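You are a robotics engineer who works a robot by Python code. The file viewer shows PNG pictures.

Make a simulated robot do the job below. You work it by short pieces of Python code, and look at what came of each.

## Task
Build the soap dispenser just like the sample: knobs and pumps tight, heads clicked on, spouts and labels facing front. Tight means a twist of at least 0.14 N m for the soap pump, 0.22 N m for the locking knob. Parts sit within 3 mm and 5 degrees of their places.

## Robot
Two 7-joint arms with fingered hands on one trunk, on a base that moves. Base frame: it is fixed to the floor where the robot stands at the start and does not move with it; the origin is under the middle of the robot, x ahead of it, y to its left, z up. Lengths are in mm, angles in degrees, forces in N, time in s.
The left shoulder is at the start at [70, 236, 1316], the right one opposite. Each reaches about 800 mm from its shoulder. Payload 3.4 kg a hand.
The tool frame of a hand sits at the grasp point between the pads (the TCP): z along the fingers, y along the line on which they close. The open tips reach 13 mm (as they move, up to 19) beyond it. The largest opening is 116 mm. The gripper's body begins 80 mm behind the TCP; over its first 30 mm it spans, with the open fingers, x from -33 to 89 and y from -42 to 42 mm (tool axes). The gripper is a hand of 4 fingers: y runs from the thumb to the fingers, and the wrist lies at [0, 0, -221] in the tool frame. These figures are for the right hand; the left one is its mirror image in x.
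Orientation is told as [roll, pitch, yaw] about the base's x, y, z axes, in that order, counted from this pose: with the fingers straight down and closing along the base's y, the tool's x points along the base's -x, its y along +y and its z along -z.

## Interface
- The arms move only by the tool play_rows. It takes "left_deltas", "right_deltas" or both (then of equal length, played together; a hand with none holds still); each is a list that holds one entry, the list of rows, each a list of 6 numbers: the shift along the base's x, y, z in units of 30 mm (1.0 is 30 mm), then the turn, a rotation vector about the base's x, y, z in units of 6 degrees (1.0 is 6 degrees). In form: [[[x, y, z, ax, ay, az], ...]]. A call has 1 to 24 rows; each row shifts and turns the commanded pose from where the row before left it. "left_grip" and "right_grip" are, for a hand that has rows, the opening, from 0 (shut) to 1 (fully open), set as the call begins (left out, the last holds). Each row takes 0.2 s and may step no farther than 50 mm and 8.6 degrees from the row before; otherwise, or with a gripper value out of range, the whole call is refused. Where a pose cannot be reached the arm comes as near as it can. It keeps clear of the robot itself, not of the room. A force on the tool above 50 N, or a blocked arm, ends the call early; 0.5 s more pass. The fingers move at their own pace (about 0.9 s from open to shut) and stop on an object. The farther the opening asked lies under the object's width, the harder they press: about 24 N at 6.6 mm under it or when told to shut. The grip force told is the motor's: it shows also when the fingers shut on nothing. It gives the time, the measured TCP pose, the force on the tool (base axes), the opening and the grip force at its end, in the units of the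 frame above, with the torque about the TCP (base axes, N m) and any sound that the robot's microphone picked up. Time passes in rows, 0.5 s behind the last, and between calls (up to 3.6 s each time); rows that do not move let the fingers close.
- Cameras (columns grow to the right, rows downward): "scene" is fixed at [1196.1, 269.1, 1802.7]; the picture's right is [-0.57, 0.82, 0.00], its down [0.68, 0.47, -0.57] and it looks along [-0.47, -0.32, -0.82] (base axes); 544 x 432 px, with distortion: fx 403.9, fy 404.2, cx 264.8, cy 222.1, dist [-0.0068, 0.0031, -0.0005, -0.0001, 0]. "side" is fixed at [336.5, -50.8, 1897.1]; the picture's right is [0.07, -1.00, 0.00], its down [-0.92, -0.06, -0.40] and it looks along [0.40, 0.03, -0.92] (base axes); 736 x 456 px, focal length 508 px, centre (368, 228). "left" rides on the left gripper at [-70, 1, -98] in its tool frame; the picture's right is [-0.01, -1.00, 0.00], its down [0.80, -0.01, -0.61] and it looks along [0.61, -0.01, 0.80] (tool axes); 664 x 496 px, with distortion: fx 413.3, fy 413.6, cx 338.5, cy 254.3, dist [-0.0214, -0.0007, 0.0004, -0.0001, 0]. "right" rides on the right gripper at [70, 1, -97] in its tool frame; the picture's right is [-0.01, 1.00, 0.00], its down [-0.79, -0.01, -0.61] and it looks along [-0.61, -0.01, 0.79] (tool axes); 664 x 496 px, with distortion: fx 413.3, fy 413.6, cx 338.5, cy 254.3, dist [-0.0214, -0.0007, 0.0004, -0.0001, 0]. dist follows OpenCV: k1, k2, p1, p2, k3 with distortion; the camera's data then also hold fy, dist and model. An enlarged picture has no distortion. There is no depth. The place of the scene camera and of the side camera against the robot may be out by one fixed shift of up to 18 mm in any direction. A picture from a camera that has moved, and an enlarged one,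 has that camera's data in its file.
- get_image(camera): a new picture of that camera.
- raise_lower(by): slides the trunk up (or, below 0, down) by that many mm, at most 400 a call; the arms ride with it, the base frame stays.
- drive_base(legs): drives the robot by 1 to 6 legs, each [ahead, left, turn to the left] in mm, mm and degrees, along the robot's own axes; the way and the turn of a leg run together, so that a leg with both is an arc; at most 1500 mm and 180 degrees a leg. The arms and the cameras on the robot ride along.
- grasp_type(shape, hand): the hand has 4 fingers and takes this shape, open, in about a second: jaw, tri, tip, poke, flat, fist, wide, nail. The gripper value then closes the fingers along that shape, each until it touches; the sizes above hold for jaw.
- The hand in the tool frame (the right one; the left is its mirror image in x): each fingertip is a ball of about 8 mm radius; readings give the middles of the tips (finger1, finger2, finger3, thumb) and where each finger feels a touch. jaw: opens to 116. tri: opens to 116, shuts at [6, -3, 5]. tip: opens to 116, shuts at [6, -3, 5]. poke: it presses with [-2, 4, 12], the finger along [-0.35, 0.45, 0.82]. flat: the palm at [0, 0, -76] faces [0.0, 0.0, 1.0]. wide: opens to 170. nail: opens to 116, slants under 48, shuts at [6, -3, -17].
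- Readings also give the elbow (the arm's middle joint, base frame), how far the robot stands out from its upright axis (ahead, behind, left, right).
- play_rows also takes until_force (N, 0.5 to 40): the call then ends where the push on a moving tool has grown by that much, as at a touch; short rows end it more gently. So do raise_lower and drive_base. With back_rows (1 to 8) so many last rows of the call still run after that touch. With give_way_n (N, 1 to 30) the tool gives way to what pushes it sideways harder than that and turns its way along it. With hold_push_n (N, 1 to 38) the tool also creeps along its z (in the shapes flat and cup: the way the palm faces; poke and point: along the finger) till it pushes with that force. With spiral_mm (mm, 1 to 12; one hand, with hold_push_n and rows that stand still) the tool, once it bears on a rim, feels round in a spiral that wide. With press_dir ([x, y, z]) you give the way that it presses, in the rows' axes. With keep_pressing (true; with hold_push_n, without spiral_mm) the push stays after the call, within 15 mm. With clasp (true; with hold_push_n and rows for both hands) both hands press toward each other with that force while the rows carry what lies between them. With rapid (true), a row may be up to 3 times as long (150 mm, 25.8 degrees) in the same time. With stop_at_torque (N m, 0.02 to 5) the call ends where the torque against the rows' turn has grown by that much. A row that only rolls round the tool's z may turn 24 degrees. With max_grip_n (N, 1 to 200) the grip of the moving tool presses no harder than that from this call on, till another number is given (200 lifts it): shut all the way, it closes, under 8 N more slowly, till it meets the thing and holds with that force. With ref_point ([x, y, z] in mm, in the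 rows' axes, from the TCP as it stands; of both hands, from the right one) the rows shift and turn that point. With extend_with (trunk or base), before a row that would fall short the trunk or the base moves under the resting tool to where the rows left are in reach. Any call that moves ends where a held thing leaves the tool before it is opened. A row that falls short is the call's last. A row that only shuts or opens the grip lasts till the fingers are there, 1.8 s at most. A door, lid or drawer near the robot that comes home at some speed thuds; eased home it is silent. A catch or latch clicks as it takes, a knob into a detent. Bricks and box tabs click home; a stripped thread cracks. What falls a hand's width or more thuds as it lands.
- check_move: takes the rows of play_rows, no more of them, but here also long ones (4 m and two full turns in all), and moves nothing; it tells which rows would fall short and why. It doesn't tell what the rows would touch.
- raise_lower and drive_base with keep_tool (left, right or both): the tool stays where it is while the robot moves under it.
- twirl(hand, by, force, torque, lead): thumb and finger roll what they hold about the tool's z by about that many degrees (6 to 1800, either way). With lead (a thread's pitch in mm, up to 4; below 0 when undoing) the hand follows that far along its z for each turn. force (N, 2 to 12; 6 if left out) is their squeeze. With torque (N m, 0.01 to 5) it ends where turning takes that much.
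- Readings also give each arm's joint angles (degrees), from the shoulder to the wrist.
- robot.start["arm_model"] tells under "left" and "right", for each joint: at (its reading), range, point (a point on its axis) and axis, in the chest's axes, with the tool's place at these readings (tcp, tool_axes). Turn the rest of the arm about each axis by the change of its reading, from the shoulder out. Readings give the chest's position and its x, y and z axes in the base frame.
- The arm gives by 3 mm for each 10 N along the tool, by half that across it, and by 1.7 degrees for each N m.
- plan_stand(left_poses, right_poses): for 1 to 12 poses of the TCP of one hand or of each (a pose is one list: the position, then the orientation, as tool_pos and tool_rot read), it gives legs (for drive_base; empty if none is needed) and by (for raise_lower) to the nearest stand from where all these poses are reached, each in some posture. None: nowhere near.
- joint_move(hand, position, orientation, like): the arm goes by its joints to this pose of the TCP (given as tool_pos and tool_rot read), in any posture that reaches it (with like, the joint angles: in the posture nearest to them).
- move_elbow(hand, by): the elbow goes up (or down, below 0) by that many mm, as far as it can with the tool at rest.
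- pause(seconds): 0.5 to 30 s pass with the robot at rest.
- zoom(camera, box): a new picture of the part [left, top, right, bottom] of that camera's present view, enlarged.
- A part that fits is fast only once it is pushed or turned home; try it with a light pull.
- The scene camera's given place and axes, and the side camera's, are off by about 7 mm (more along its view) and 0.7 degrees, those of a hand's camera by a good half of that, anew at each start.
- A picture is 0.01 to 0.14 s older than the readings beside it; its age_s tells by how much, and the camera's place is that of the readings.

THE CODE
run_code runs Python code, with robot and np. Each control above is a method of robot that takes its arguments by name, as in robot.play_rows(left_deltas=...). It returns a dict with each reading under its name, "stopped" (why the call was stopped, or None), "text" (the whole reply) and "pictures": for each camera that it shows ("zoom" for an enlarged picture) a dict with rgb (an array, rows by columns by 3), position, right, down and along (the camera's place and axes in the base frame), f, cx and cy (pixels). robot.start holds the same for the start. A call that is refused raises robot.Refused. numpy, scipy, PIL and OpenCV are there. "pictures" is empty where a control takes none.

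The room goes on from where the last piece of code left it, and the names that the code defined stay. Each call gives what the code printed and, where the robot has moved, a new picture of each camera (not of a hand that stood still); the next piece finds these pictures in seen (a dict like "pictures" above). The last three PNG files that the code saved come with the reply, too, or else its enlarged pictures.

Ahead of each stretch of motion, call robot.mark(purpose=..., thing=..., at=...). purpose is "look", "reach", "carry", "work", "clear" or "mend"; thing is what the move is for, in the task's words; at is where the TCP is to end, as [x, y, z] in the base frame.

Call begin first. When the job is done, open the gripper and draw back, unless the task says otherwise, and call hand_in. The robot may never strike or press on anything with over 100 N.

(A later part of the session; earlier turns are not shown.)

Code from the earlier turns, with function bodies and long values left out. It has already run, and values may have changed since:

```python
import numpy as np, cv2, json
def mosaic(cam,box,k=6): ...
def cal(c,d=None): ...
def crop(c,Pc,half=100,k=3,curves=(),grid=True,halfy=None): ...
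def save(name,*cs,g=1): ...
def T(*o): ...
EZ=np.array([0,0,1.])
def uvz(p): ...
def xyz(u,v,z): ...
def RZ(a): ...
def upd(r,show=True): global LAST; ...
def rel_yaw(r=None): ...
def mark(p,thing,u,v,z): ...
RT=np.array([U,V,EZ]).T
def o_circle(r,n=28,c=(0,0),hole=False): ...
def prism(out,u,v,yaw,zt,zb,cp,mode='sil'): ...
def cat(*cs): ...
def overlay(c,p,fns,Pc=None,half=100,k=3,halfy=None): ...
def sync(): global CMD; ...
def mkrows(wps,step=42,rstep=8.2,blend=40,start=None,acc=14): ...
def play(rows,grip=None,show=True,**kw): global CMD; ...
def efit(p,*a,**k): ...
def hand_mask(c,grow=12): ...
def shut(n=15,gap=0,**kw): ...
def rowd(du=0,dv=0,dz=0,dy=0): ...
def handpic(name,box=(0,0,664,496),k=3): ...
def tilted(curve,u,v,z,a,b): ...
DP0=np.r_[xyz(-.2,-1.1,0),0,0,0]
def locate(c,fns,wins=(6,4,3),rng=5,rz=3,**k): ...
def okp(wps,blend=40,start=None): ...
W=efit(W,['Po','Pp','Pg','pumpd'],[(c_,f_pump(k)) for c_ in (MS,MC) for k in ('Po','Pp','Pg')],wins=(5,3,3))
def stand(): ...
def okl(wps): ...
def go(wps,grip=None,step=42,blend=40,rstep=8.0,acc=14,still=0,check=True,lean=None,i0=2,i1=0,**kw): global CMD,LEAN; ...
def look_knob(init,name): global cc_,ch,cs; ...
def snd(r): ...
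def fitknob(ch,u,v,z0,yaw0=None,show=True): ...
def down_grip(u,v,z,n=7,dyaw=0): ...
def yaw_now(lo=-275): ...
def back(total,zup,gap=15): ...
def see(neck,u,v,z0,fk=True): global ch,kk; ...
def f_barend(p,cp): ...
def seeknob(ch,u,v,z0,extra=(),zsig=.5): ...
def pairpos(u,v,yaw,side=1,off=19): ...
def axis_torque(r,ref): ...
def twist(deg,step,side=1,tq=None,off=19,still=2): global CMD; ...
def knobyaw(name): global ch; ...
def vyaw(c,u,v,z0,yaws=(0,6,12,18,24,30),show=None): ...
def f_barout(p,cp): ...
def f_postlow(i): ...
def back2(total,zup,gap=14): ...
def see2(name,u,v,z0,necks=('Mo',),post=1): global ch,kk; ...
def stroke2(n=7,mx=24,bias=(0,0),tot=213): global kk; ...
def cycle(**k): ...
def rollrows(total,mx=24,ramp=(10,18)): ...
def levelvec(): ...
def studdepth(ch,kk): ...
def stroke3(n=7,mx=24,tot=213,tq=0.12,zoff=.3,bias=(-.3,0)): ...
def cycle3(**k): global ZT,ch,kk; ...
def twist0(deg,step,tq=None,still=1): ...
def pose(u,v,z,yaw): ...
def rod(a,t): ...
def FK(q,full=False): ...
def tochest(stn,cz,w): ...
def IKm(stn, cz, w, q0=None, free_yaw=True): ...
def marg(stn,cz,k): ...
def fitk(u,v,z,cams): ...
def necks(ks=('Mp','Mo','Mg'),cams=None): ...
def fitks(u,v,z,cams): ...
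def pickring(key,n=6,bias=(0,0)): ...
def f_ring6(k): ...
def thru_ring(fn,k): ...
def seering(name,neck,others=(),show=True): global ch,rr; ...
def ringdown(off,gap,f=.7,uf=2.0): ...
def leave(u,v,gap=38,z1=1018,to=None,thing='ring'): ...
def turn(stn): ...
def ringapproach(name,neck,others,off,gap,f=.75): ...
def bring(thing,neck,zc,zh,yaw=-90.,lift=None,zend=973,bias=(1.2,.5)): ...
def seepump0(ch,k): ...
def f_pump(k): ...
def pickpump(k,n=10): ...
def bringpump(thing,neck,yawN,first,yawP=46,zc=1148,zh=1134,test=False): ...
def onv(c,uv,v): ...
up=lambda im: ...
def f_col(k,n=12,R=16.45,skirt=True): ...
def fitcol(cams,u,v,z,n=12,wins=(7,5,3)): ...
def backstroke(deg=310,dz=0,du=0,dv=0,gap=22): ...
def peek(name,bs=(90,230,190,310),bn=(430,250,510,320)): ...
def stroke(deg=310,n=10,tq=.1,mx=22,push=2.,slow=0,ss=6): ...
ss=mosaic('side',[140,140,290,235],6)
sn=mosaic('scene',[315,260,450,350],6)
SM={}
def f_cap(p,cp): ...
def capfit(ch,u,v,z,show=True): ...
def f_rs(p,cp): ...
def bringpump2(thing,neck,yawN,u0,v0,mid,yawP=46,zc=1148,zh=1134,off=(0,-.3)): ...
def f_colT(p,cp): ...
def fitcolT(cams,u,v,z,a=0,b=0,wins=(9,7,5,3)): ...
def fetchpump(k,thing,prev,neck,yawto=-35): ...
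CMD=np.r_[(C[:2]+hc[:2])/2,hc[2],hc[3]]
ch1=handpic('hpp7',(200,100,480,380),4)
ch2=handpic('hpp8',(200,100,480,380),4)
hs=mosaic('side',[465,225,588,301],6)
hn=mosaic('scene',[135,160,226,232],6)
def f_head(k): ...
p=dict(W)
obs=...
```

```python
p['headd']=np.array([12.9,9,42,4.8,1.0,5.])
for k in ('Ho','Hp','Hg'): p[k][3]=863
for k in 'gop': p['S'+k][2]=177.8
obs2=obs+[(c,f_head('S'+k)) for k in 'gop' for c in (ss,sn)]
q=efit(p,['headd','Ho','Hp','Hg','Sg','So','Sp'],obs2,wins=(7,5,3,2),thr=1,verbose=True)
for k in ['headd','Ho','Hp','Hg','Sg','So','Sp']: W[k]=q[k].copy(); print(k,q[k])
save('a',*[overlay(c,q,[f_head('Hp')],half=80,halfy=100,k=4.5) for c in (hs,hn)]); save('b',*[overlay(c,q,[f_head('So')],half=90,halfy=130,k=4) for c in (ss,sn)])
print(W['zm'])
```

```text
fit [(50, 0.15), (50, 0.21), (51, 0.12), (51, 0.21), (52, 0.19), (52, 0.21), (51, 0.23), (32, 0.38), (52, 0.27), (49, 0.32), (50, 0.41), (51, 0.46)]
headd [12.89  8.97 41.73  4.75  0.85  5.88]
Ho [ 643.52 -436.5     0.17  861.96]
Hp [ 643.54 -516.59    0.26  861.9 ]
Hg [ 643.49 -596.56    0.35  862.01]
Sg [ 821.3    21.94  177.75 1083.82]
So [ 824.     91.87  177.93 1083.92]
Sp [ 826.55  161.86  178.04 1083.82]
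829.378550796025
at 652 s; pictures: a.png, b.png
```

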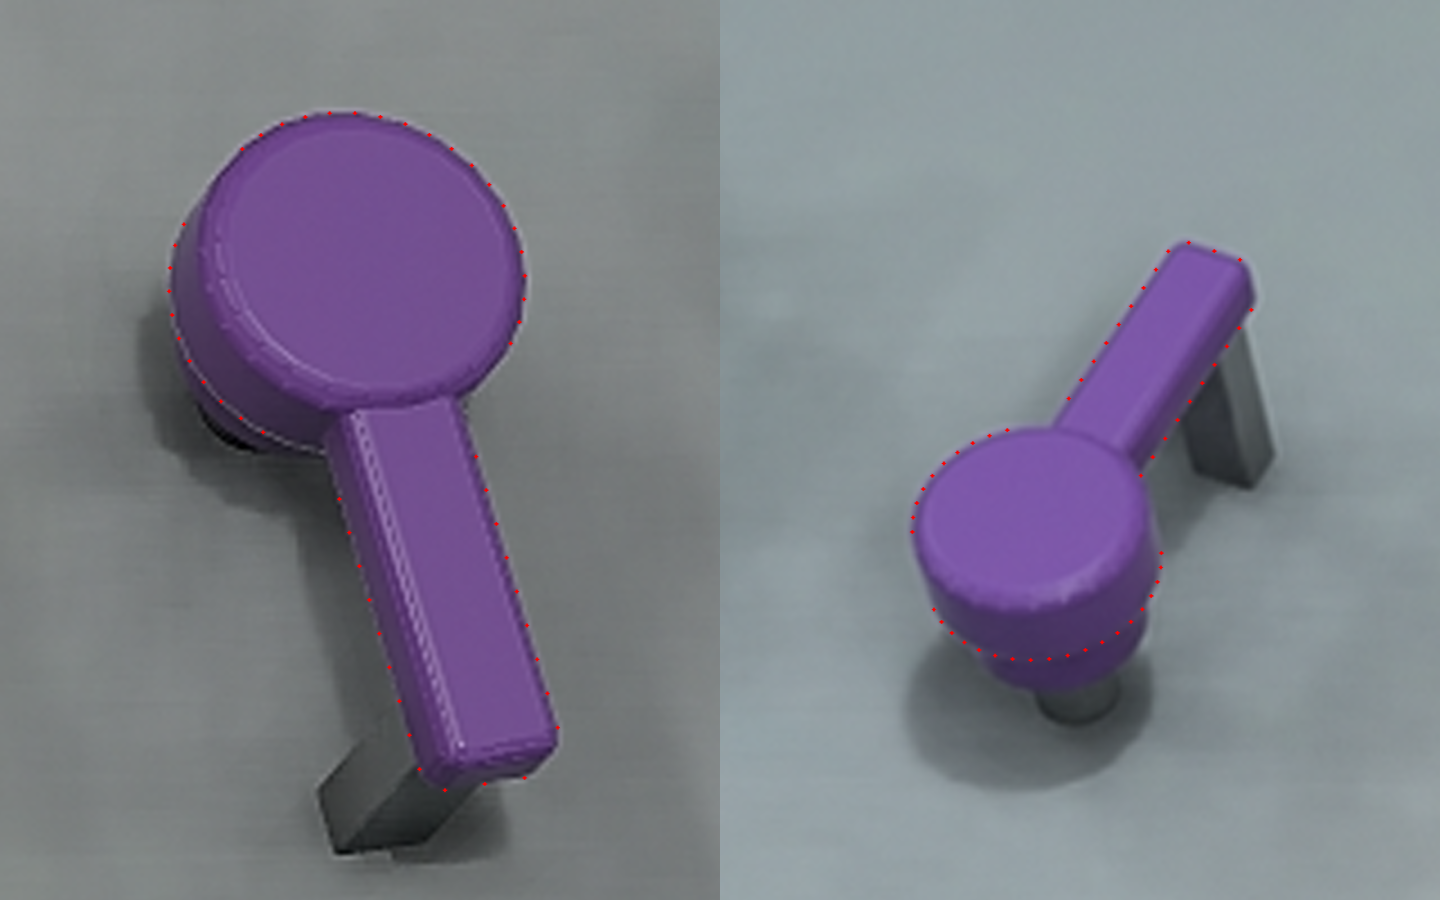

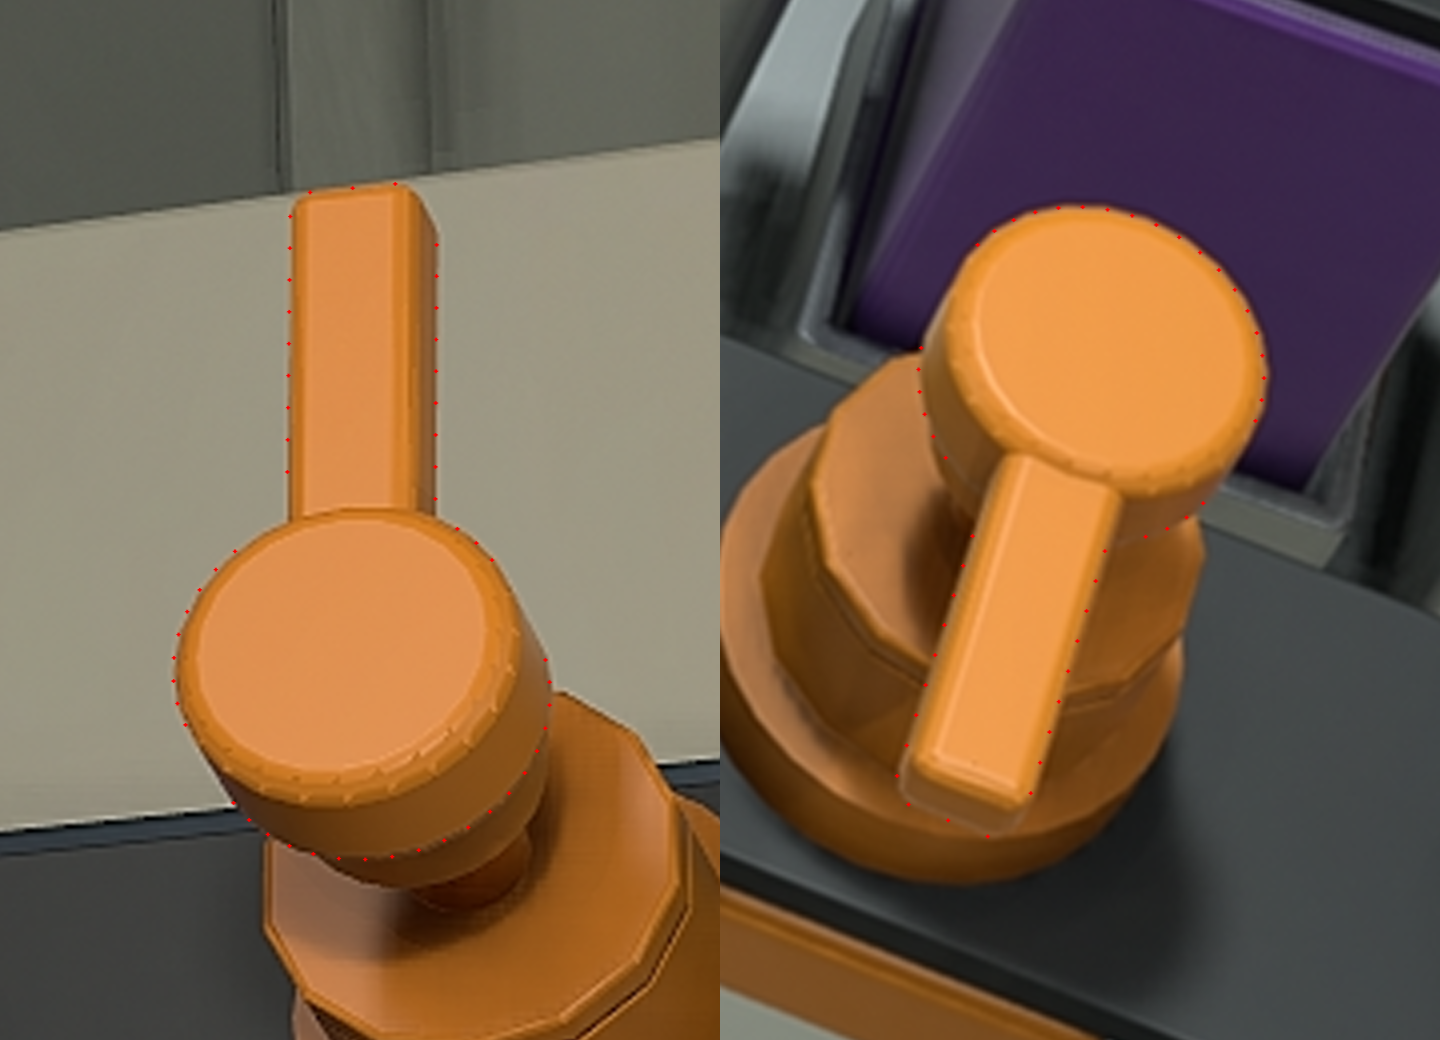

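```python
sync(); print(CMD,stand())
for k in ('Hg','Ho','Hp'):
    u,v=pairpos(*W[k][:2],0,side=-1)
    print(k,u,v,okl([(CMD[0],CMD[1],1045,CMD[3]),(700,-50,1035,-65),(700,-330,980,-25),(u,v,920,0),(u,v,862,0)]))
u,v=pairpos(*W['Hg'][:2],0,side=-1)
w=[(CMD[0],CMD[1],1016,CMD[3]),(CMD[0],CMD[1],1045,CMD[3]+5),(705,-50,1035,-62),(700,-340,975,-25),(u,v,935,0),(u,v,893,0)]
print(okp(w,blend=[8,14,60,80,25]), len(mkrows(w,42,8,[8,14,60,80,25])[0]))
for k in ('Cg','Co'):
    print(okl([(CMD[0],CMD[1],1050,CMD[3]),(W[k][0]-19,W[k][1],1050,0),(W[k][0]-19,W[k][1],1020,0)]))
```

```text
[685.34 119.44 988.1  -86.88] [ 172.49 -281.83  -37.88]
Hg 624.4865721146352 -596.5550539066542 every row is in reach
Ho 624.5178996244745 -436.49891711325415 every row is in reach
Hp 624.5424233797296 -516.5876865018465 every row is in reach
every row is in reach 22
every row is in reach
every row is in reach
at 652 s; pictures: scene, side
```

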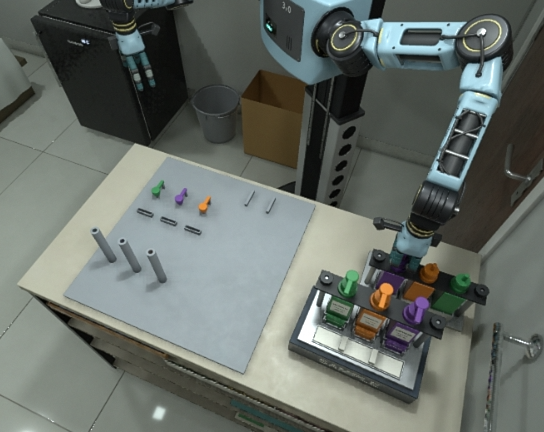

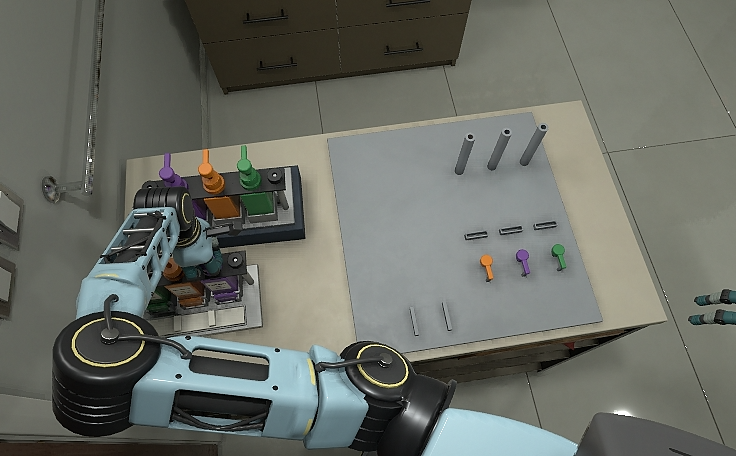

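```python
mark('clear','purple soap pump',*W['Mp'][:2],1045)
r=play([[0.]*6],grip=42); snd(r); sync()
u,v=pairpos(*W['Hg'][:2],0,side=-1)
mark('reach','green head',u,v,862)
w=[(CMD[0],CMD[1],1016,CMD[3]),(CMD[0],CMD[1],1045,CMD[3]+5),(705,-50,1035,-62),(700,-340,975,-25),(u+.5,v,935,0),(u+.5,v,893,0)]
r=go(w,blend=[8,14,60,80,25],still=1); print(r['left_joint angles'])
ch=handpic('hhg0',(0,0,664,496),2); hand_mask(ch)
q=locate(ch,[f_head('Hg'),f_head('Hp')])
cs=mosaic('side',[95,245,270,345],6); cn=mosaic('scene',[360,238,500,325],6); cs['id']='cs14'; cn['id']='cn14'
save('a',overlay(ch,q,[f_head('Hg')],half=250,k=1.8),g=.8); save('b',cs,cn,g=.8)
```

```text
t 653.2 uvz [684.81 120.28 987.3 ] rot [-0.5, 0.1, -74.8] yaw -87.2 F [-0.7, -0.1, 0.4] M [0.02, 0.02, -0.01] gap 43.9 gf 0.0 stopped None
    left_mean force: [1.01, -0.63, 0.58] | left joints allow a turn about the tool's z of: [180.0, -190.0]
t 658.8 uvz [ 624.15 -597.3   893.1 ] rot [0.5, 0.3, 12.3] yaw -0.1 F [0.1, 0.0, 0.6] M [-0.01, 0.0, -0.05] gap 43.0 gf 0.1 stopped None
    left joints allow a turn about the tool's z of: [340.0, -10.0]
    rows 23 meas-cmd [-0.83 -0.75  0.1  -0.08] tilt [0.5 0.3]
[56.7, -0.2, -58.0, 49.9, 45.2, -89.6, 168.7]
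fit [(33, 0.76), (36, 0.81)]
dp [-0.14 -1.33  0.2 ] [-0.06 -0.03  0.08] sd [0.15 0.11 0.24 0.13 0.15 0.09]
true TCP [ 622.9  -598.51  893.37   -0.04]
at 659 s; pictures: scene, left, side, a.png, b.png
```

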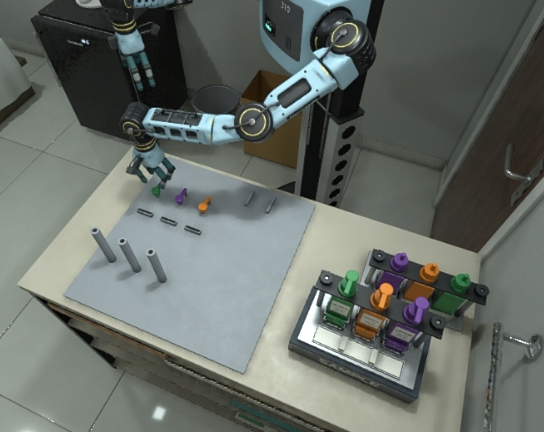

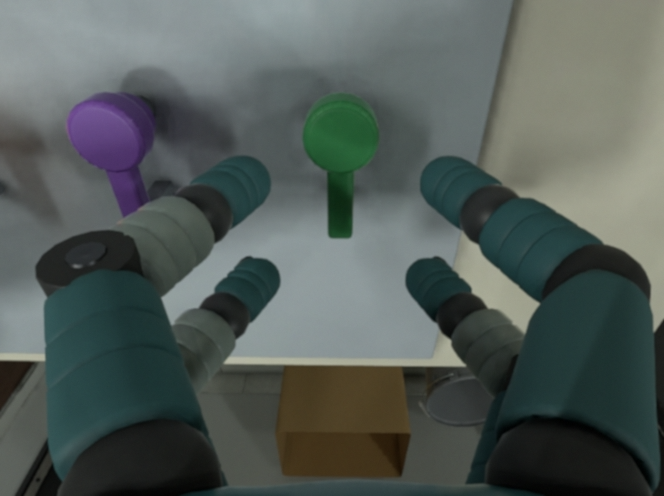

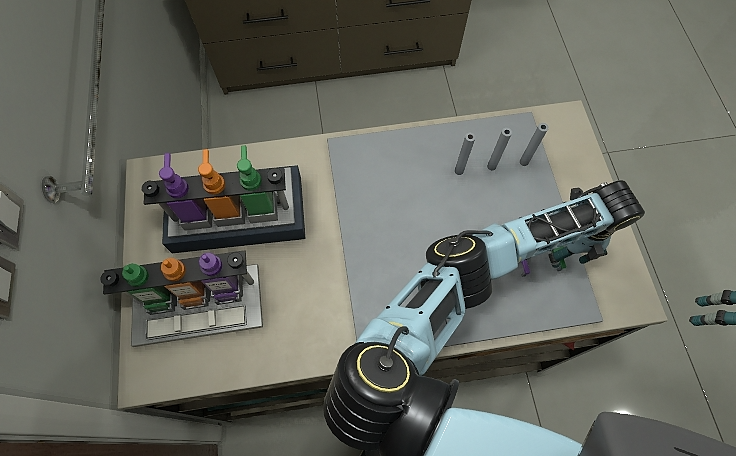

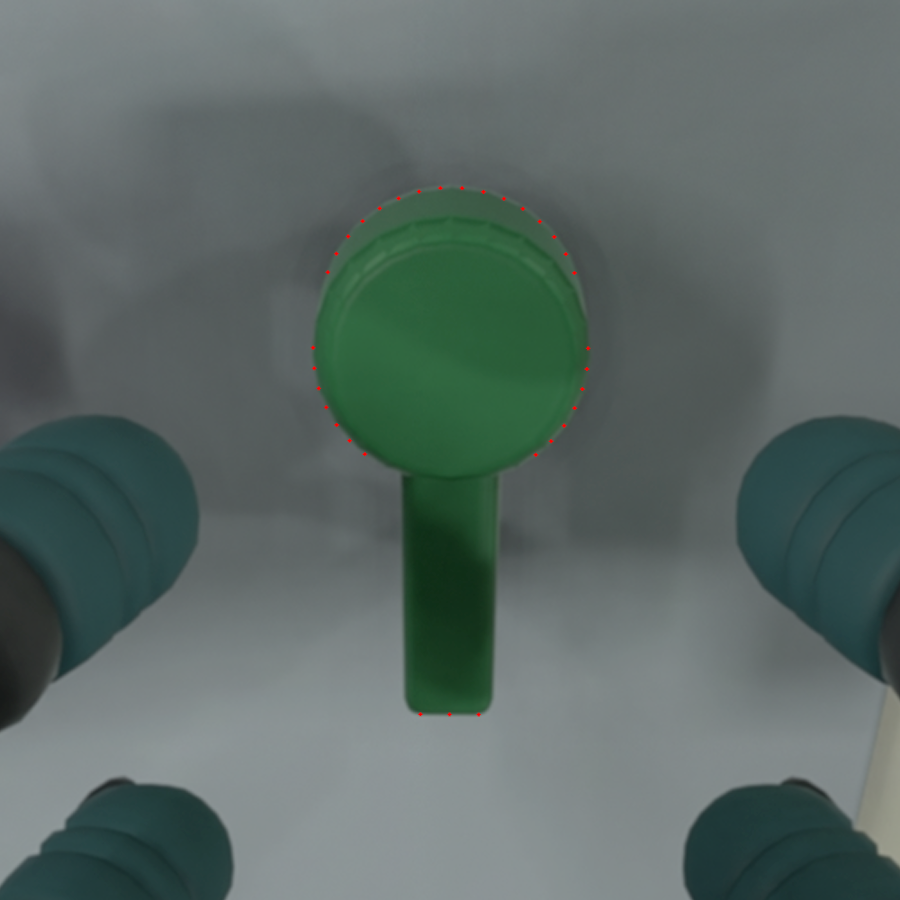

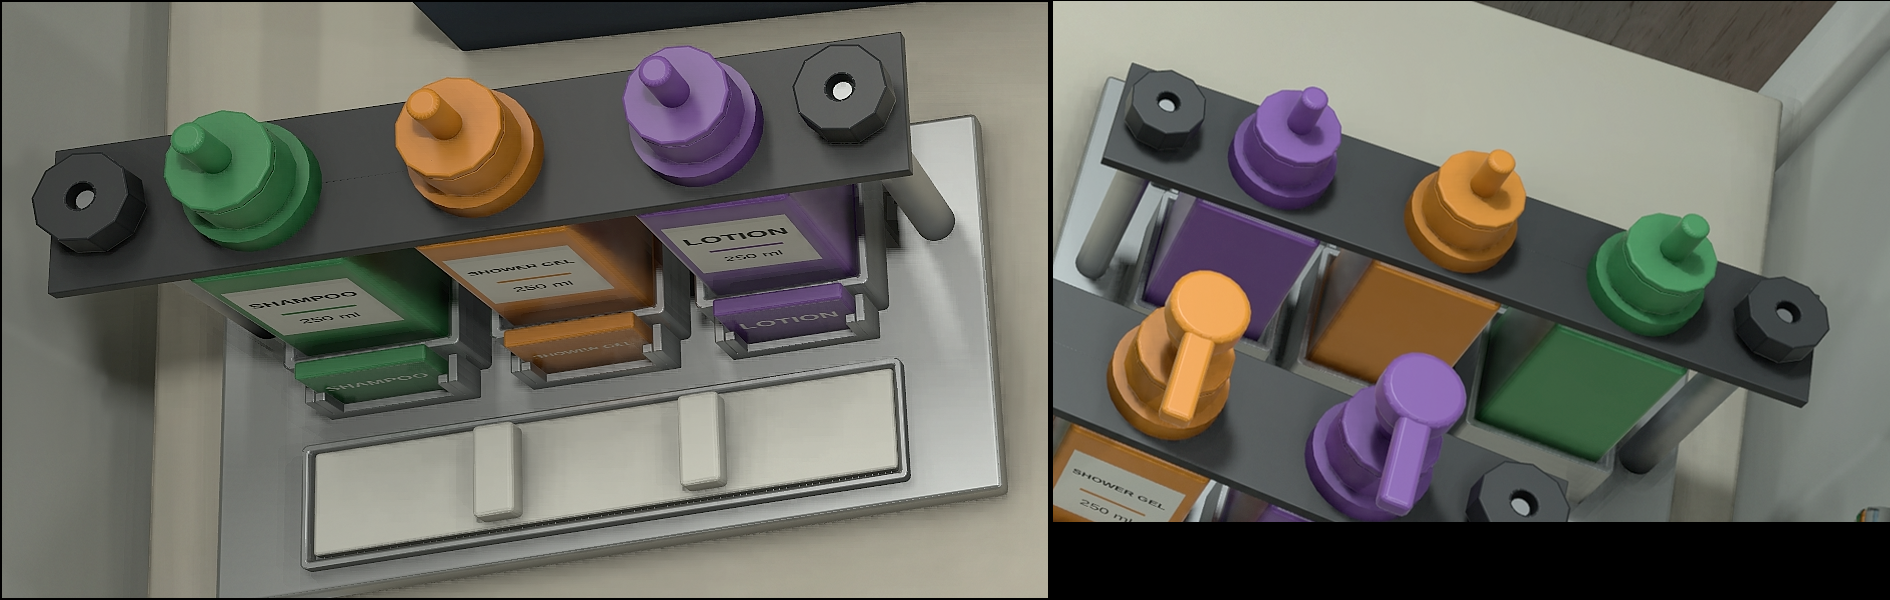

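```python
for k,n in (('Cg','Mg'),('Co','Mo'),('Cp','Mp')):
    c0=W.get(k,np.r_[W[n][:2],0,991.3]); q=fitcolT([cs,cn],c0[0],c0[1],991.3,wins=(6,4,3)); W[k]=q['C'].copy()
print(W['sockd'],W['botd'])
```

```text
[682.71 258.81  23.19 991.28  -0.15   0.01] score 125.1
[682.85 188.53  26.94 991.3   -0.25   0.17] score 122.0
[682.64 118.48   8.82 991.5   -0.48   0.38] score 115.7
[25.94 32.47] [ 24.54 949.52   1.81]
at 659 s; pictures: none, as the robot has not moved
```

```python
def ray_u(c,uv,u0):
    cc=cal(c); d=cc['along']+cc['right']*(uv[0]-cc['cx'])/cc['f']+cc['down']*(uv[1]-cc['cy'])/cc['f']; o=uvz(cc['position']); d=uvz(d); return o+d*(u0-o[0])/d[0]
for uv in ((222,286),(340,269),(384,315),(274,333)): print(ray_u(cs,uv,658))
def f_lab(k):
    def f(p,cp):
        hw,z1,z0=p['labd']; u,v,yaw=p[k]; R=RT@RZ(yaw); s=np.linspace(-.85,.85,14); L=[]
        for z in (z1,z0): L.append((np.c_[s*0-24.7,s*hw,s*0]@R.T+xyz(u,v,z),np.tile(R[:,1],(14,1)),np.ones(14)))
        for y in (-hw,hw): L.append((np.c_[s*0-24.7,s*0+y,s*(z1-z0)/2]@R.T+xyz(u,v,(z1+z0)/2),np.tile(EZ,(14,1)),np.ones(14)))
        return cat(*L)
    return f
A=np.array([ray_u(cs,uv,658) for uv in ((222,286),(340,269),(384,315),(274,333))])
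p=dict(W); p['labd']=np.array([(A[0,1]-A[1,1]+A[3,1]-A[2,1])/4,A[:2,2].mean(),A[2:,2].mean()])
for k in 'gop': p['L'+k]=np.r_[W['C'+k][:2],0.]
c0={k:p['L'+k][:2].copy() for k in 'gop'}
q=efit(p,['labd','Lg','Lo','Lp'],[(cs,f_lab('L'+k)) for k in 'gop'],wins=(8,5,3,2),thr=1,prior=lambda p:[(p['L'+k][:2]-c0[k])/.6 for k in 'gop'])
for k in ('labd','Lg','Lo','Lp'): W[k]=q[k].copy(); print(k,q[k])
save('a',overlay(cs,q,[f_lab('L'+k) for k in 'gop'],half=330,halfy=90,k=2.4))
```

```text
[658.   276.03 944.63]
[658.   238.98 944.34]
[658.   244.3  892.68]
[658.   281.4  890.88]
fit [(56, 0.05), (56, 0.03), (56, 0.05)]
labd [ 20.07 937.24 887.02]
Lg [682.42 259.24  -1.11]
Lo [682.54 188.83  -1.18]
Lp [682.31 118.71  -1.49]
at 659 s; pictures: a.png
```

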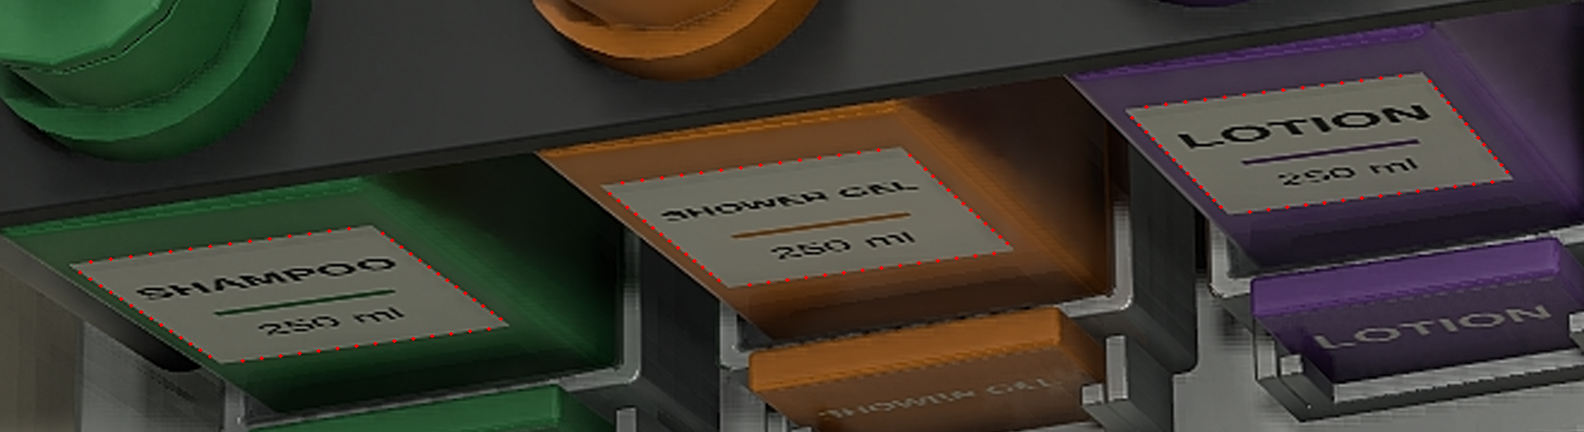

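```python
def pickhead(k,n=20,z=862.3,g=.7):
    t=pairpos(*W[k][:2],0,side=-1); e=(t-CMD[:2])*g; dz=z-CMD[2]; lv=levelvec(); lv=lv if np.linalg.norm(lv)>.35 else lv*0
    rows=[rowd(e[0]*.5,e[1]*.5,dz*.2),rowd(e[0]*.5,e[1]*.5,dz*.32),rowd(0,0,dz*.3),rowd(0,0,dz*.18),[0.]*6]
    for q_ in rows[:2]: q_[3:5]=[float(a) for a in lv[:2]/12]
    r=play(rows,grip=38); print(r.get('left_touch')); assert not r['stopped']; return r
r=pickhead('Hg')
ch=handpic('hhg1',(0,0,664,496),2); hand_mask(ch)
q=locate(ch,[f_head('Hg'),f_head('Hp')])
save('a',overlay(ch,q,[f_head('Hg')],half=280,k=1.6),g=.8)
```

```text
t 660.2 uvz [ 627.35 -596.27  862.2 ] rot [0.2, 0.1, 12.3] yaw -0.1 F [-0.2, -0.1, -0.2] M [0.01, 0.01, -0.01] gap 37.2 gf 0.1 stopped None
    left joints allow a turn about the tool's z of: [340.0, -10.0]
None
fit [(42, 0.43), (28, 0.61)]
dp [-1.23 -0.59  1.44] [-0.12 -0.06 -0.05] sd [0.09 0.05 0.19 0.12 0.15 0.08]
true TCP [ 625.81 -596.29  862.96   -0.18]
at 660 s; pictures: scene, left, side, a.png
```

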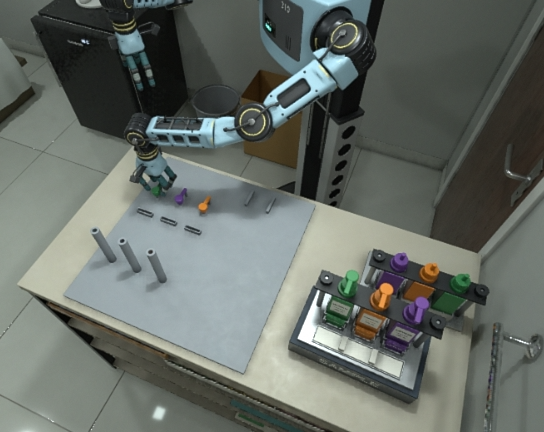

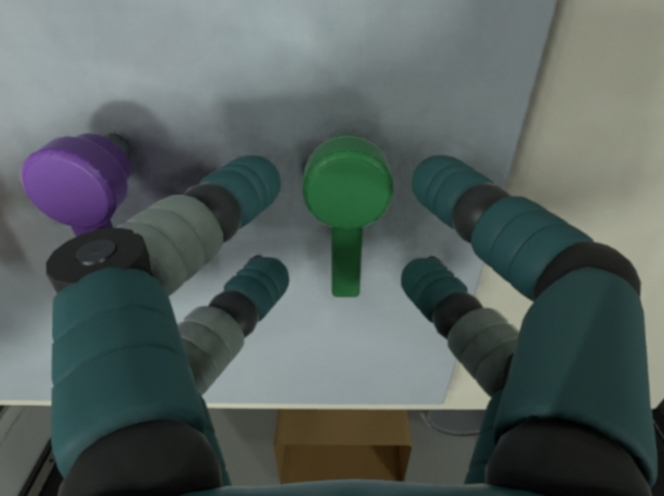

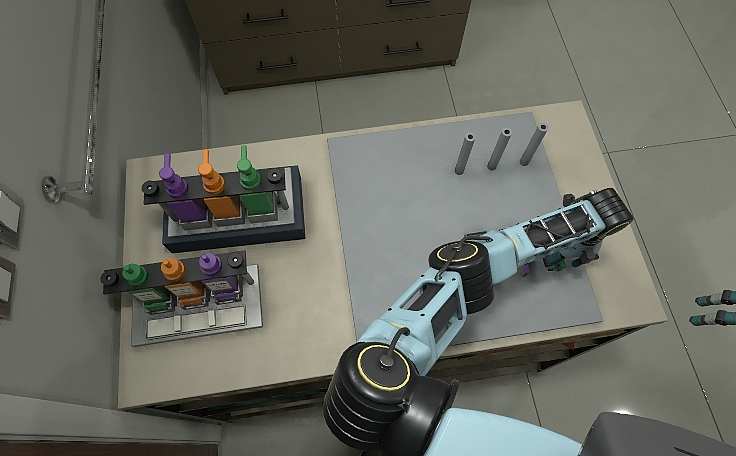

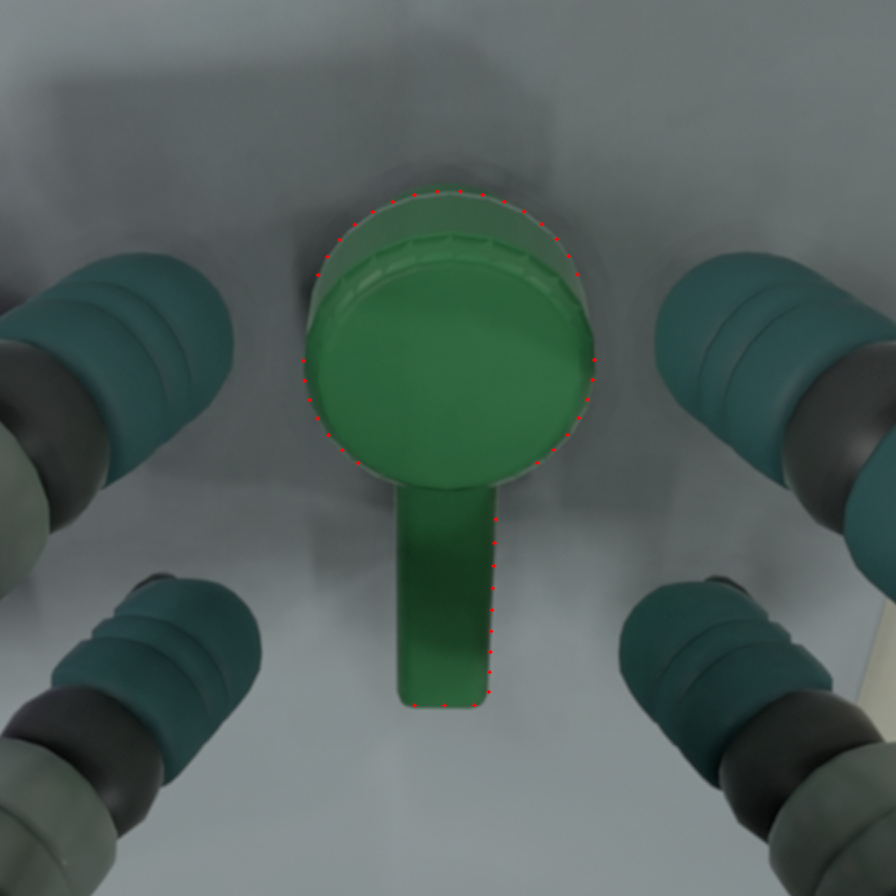

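```python
r=shut(20); print(r.get('left_touch'))
ch=handpic('hhg2',(0,0,664,496),2); hand_mask(ch,grow=3)
def inhand(ch,k,z=None):
    ch['dp']=DP0.copy(); t=uvz(ch['tcp']+DP0[:3]); y=rel_yaw(ch['state']); 
    p=dict(W); p['Hh']=np.array([t[0]+18.3,t[1],y,t[2]-.8,0,0]); p0=p['Hh'].copy()
    q=efit(p,['Hh'],[(ch,f_head('Hh'))],wins=(14,9,5,3),thr=1,verbose=True,prior=lambda p:[(p['Hh']-p0)/np.array([2,2,3,1.5,1.5,1.5])])
    print('head - TCP',q['Hh'][[0,1,3]]-t,'yaw',q['Hh'][2]-y,'tilt',q['Hh'][4:]); return q
q=inhand(ch,'Hg')
save('a',overlay(ch,q,[f_head('Hh')],half=280,k=1.6),g=.8)
```

```text
t 661.7 uvz [ 627.43 -596.38  862.6 ] rot [0.2, 0.1, 12.3] yaw -0.1 F [0.7, -0.3, 0.9] M [-0.03, 0.03, -0.03] gap 17.9 gf 10.3 stopped None
    left_mean force: [0.21, -0.08, 0.21] | left_touch: [-, [18.0, 5.2, 5.4], [18.5, -4.9, 6.7], [-16.6, -11.7, 4.9]] | left joints allow a turn about the tool's z of: [340.0, -10.0]
    tips [[-19.0, 20.9, 5.0], [18.4, 11.5, 5.1], [18.8, -11.8, 5.4], [-19.4, -18.4, 3.4]]
[None, [18.0, 5.2, 5.4], [18.5, -4.9, 6.7], [-16.6, -11.7, 4.9]]
fit [(28, 0.38)]
head - TCP [17.37  0.9  -1.38] yaw -0.6724839243779632 tilt [-0.65  1.  ]
at 662 s; pictures: scene, left, side, a.png
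```

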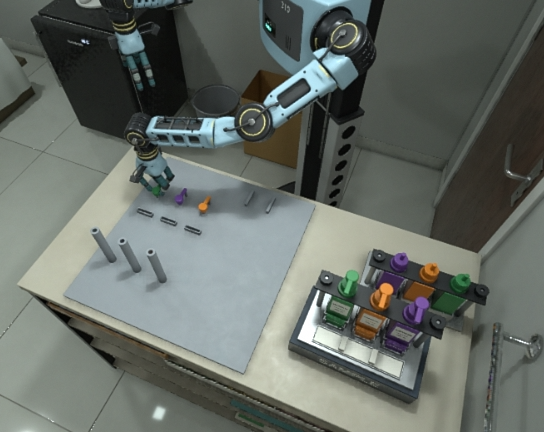

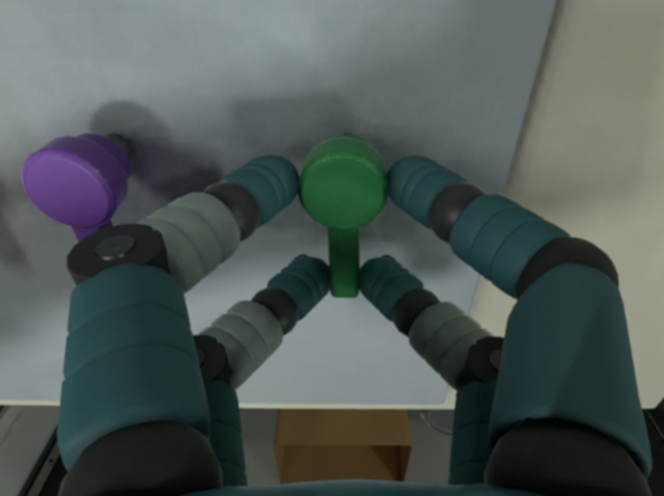

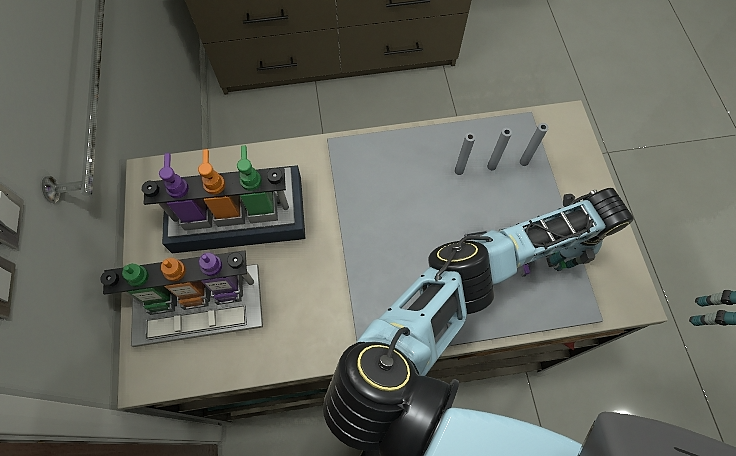

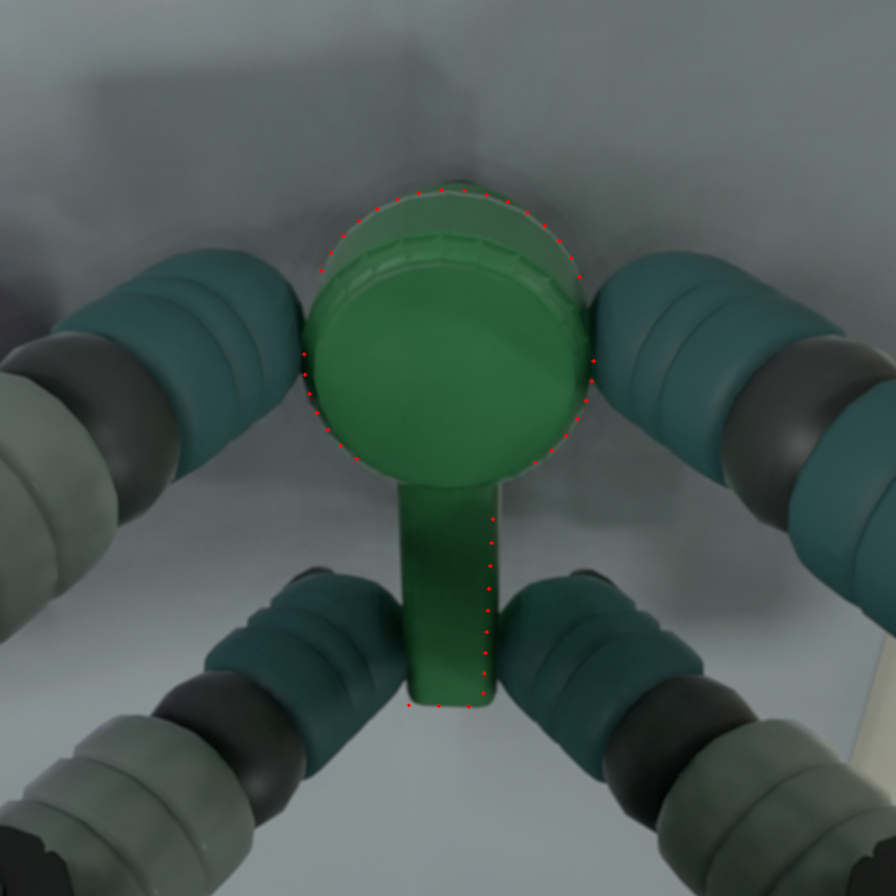

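```python
def bringhead(thing,ck,off=17.4,yaw=0,zh=1043,corr=(0,0)):
    nu,nv=W[ck][0]-off+corr[0],W[ck][1]+corr[1]
    mark('carry',thing,nu,nv,1024)
    w=[(CMD[0],CMD[1],905,CMD[3]),(690,-340,1000,0),(690,-40,1054,0),(nu,nv-10,1054,yaw),(nu,nv,zh,yaw)]
    r=go(w,blend=[18,80,60,12],acc=10,step=46,still=2); print(r['left_joint angles'],r['left_fingertips']); return r
r=bringhead('green head','Cg',corr=(.5,-.9))
cs,cn,ch=peek('hg3',(70,225,190,310),(430,235,510,310))
q=inhand(ch,'Hg')
save('a',cs,cn,g=.7); save('b',overlay(ch,q,[f_head('Hh')],half=330,k=1.5),g=.7)
```

```text
t 667.2 uvz [ 668.34  256.99 1042.4 ] rot [0.1, -0.2, 12.4] yaw 0.0 F [0.7, -0.6, -0.4] M [0.01, 0.0, -0.01] gap 17.8 gf 20.8 stopped None
    left_mean force: [-0.23, 0.39, -0.32] | left_touch: [[-18.1, 12.8, 3.8], [18.2, 4.5, 3.8], [18.9, -4.7, 4.5], [-17.1, -11.8, 4.0]] | left joints allow a turn about the tool's z of: [240.0, -120.0]
    rows 23 meas-cmd [ 2.53 -0.92 -0.6   0.02] tilt [ 0.1 -0.2]
[52.9, 130.2, -93.3, 75.7, 123.2, -66.6, 65.8] [[-18.8, 17.8, 3.8], [19.4, 10.0, 3.6], [18.8, -10.9, 4.3], [-18.4, -16.8, 2.6]]
fit [(18, 0.24)]
head - TCP [16.35  0.88  0.21] yaw 0.052838321808598 tilt [-0.09  0.03]
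at 667 s; pictures: scene, left, side, a.png, b.png
```

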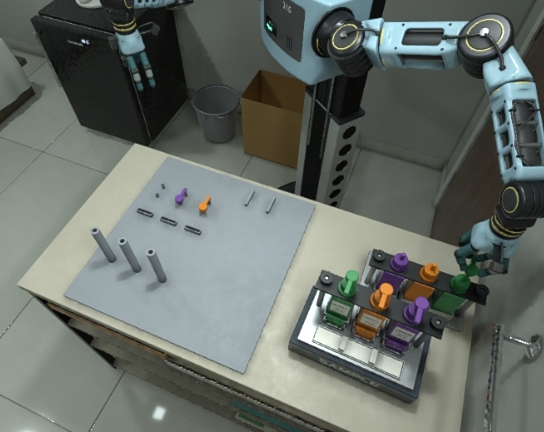

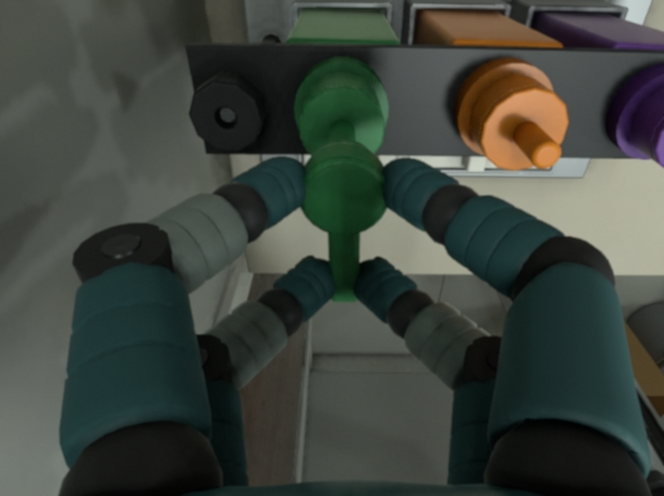

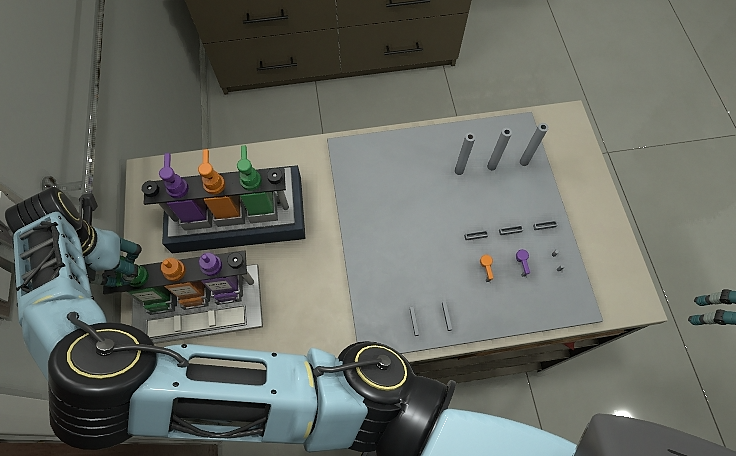

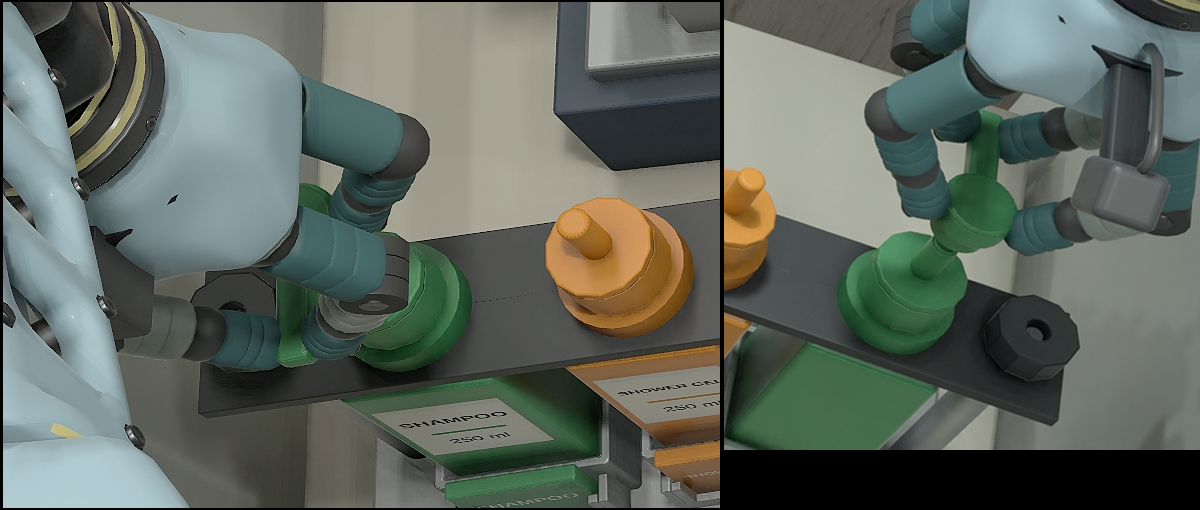

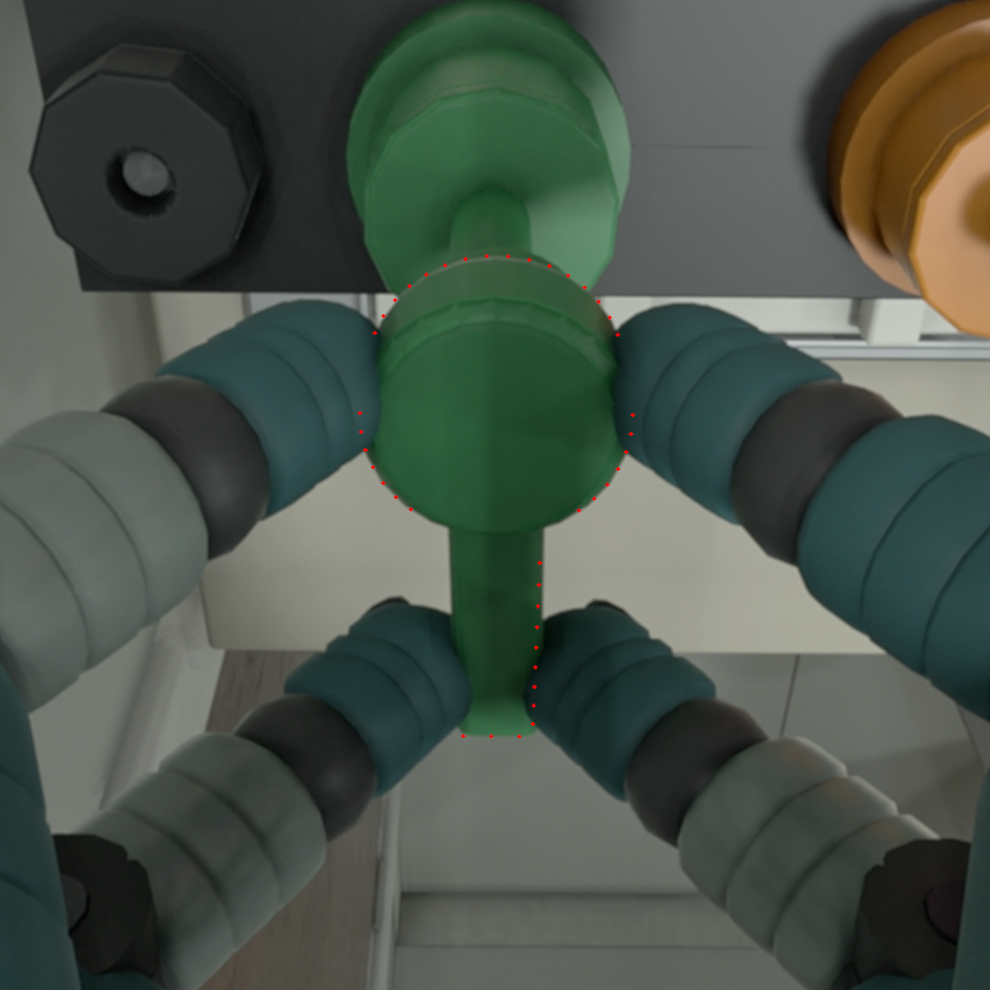

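```python
def f_colK(k):
    def f(p,cp):
        q=dict(C=p[k]); return f_colT(q,cp)
    return f
def seehead(ch,cs,cn,ck,others,show=True):
    hand_mask(ch,grow=3); ch['dp']=DP0.copy()
    q=locate(ch,[f_colK(k) for k in others]+[f_barout],rng=4,rz=2); t=CMD.copy()
    p=dict(q); p['Hh']=np.array([t[0]+16.6,t[1]+.8,t[3],t[2]-.2,0,0]); p0=p['Hh'].copy(); key='dp_'+ch['id']
    pr=lambda p:[(p['Hh']-p0)/np.array([2,2,3,1.5,1.2,1.2])]
    q=efit(p,['Hh'],[(ch,f_head('Hh'))],wins=(14,9,5,3),thr=1,verbose=False,prior=pr); print('hand cam only',q['Hh'])
    q=efit(q,['Hh'],[(c,f_head('Hh')) for c in (ch,cs,cn)],wins=(5,4,3,2),thr=1,verbose=True,prior=pr); print('all',q['Hh'],'err to stem',W[ck][:2]-q['Hh'][:2])
    if show: save('a',overlay(ch,q,[f_head('Hh')]+[f_colK(ck)],half=190,halfy=300,k=1.3),overlay(cs,q,[f_head('Hh')],half=80,halfy=110,k=3.5),overlay(cn,q,[f_head('Hh')],half=80,halfy=110,k=3.5),g=.7)
    return q
q=seehead(ch,cs,cn,'Cg',['Cg','Co'])
```

```text
fit [(61, 1.13), (77, 0.53), (87, 0.38)]
dp [-1.02 -0.82  0.41] [ 0.13 -0.34 -0.29] sd [0.1  0.12 0.13 0.09 0.07 0.04]
true TCP [ 666.59  257.85 1042.62   -0.27]
hand cam only [ 682.87  258.65    0.16 1042.79    0.     -0.29]
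fit [(23, 0.35), (28, 0.69), (43, 0.43)]
all [ 682.79  258.75    1.45 1042.68   -0.68   -0.37] err to stem [-0.08  0.07]
at 667 s; pictures: a.png
```

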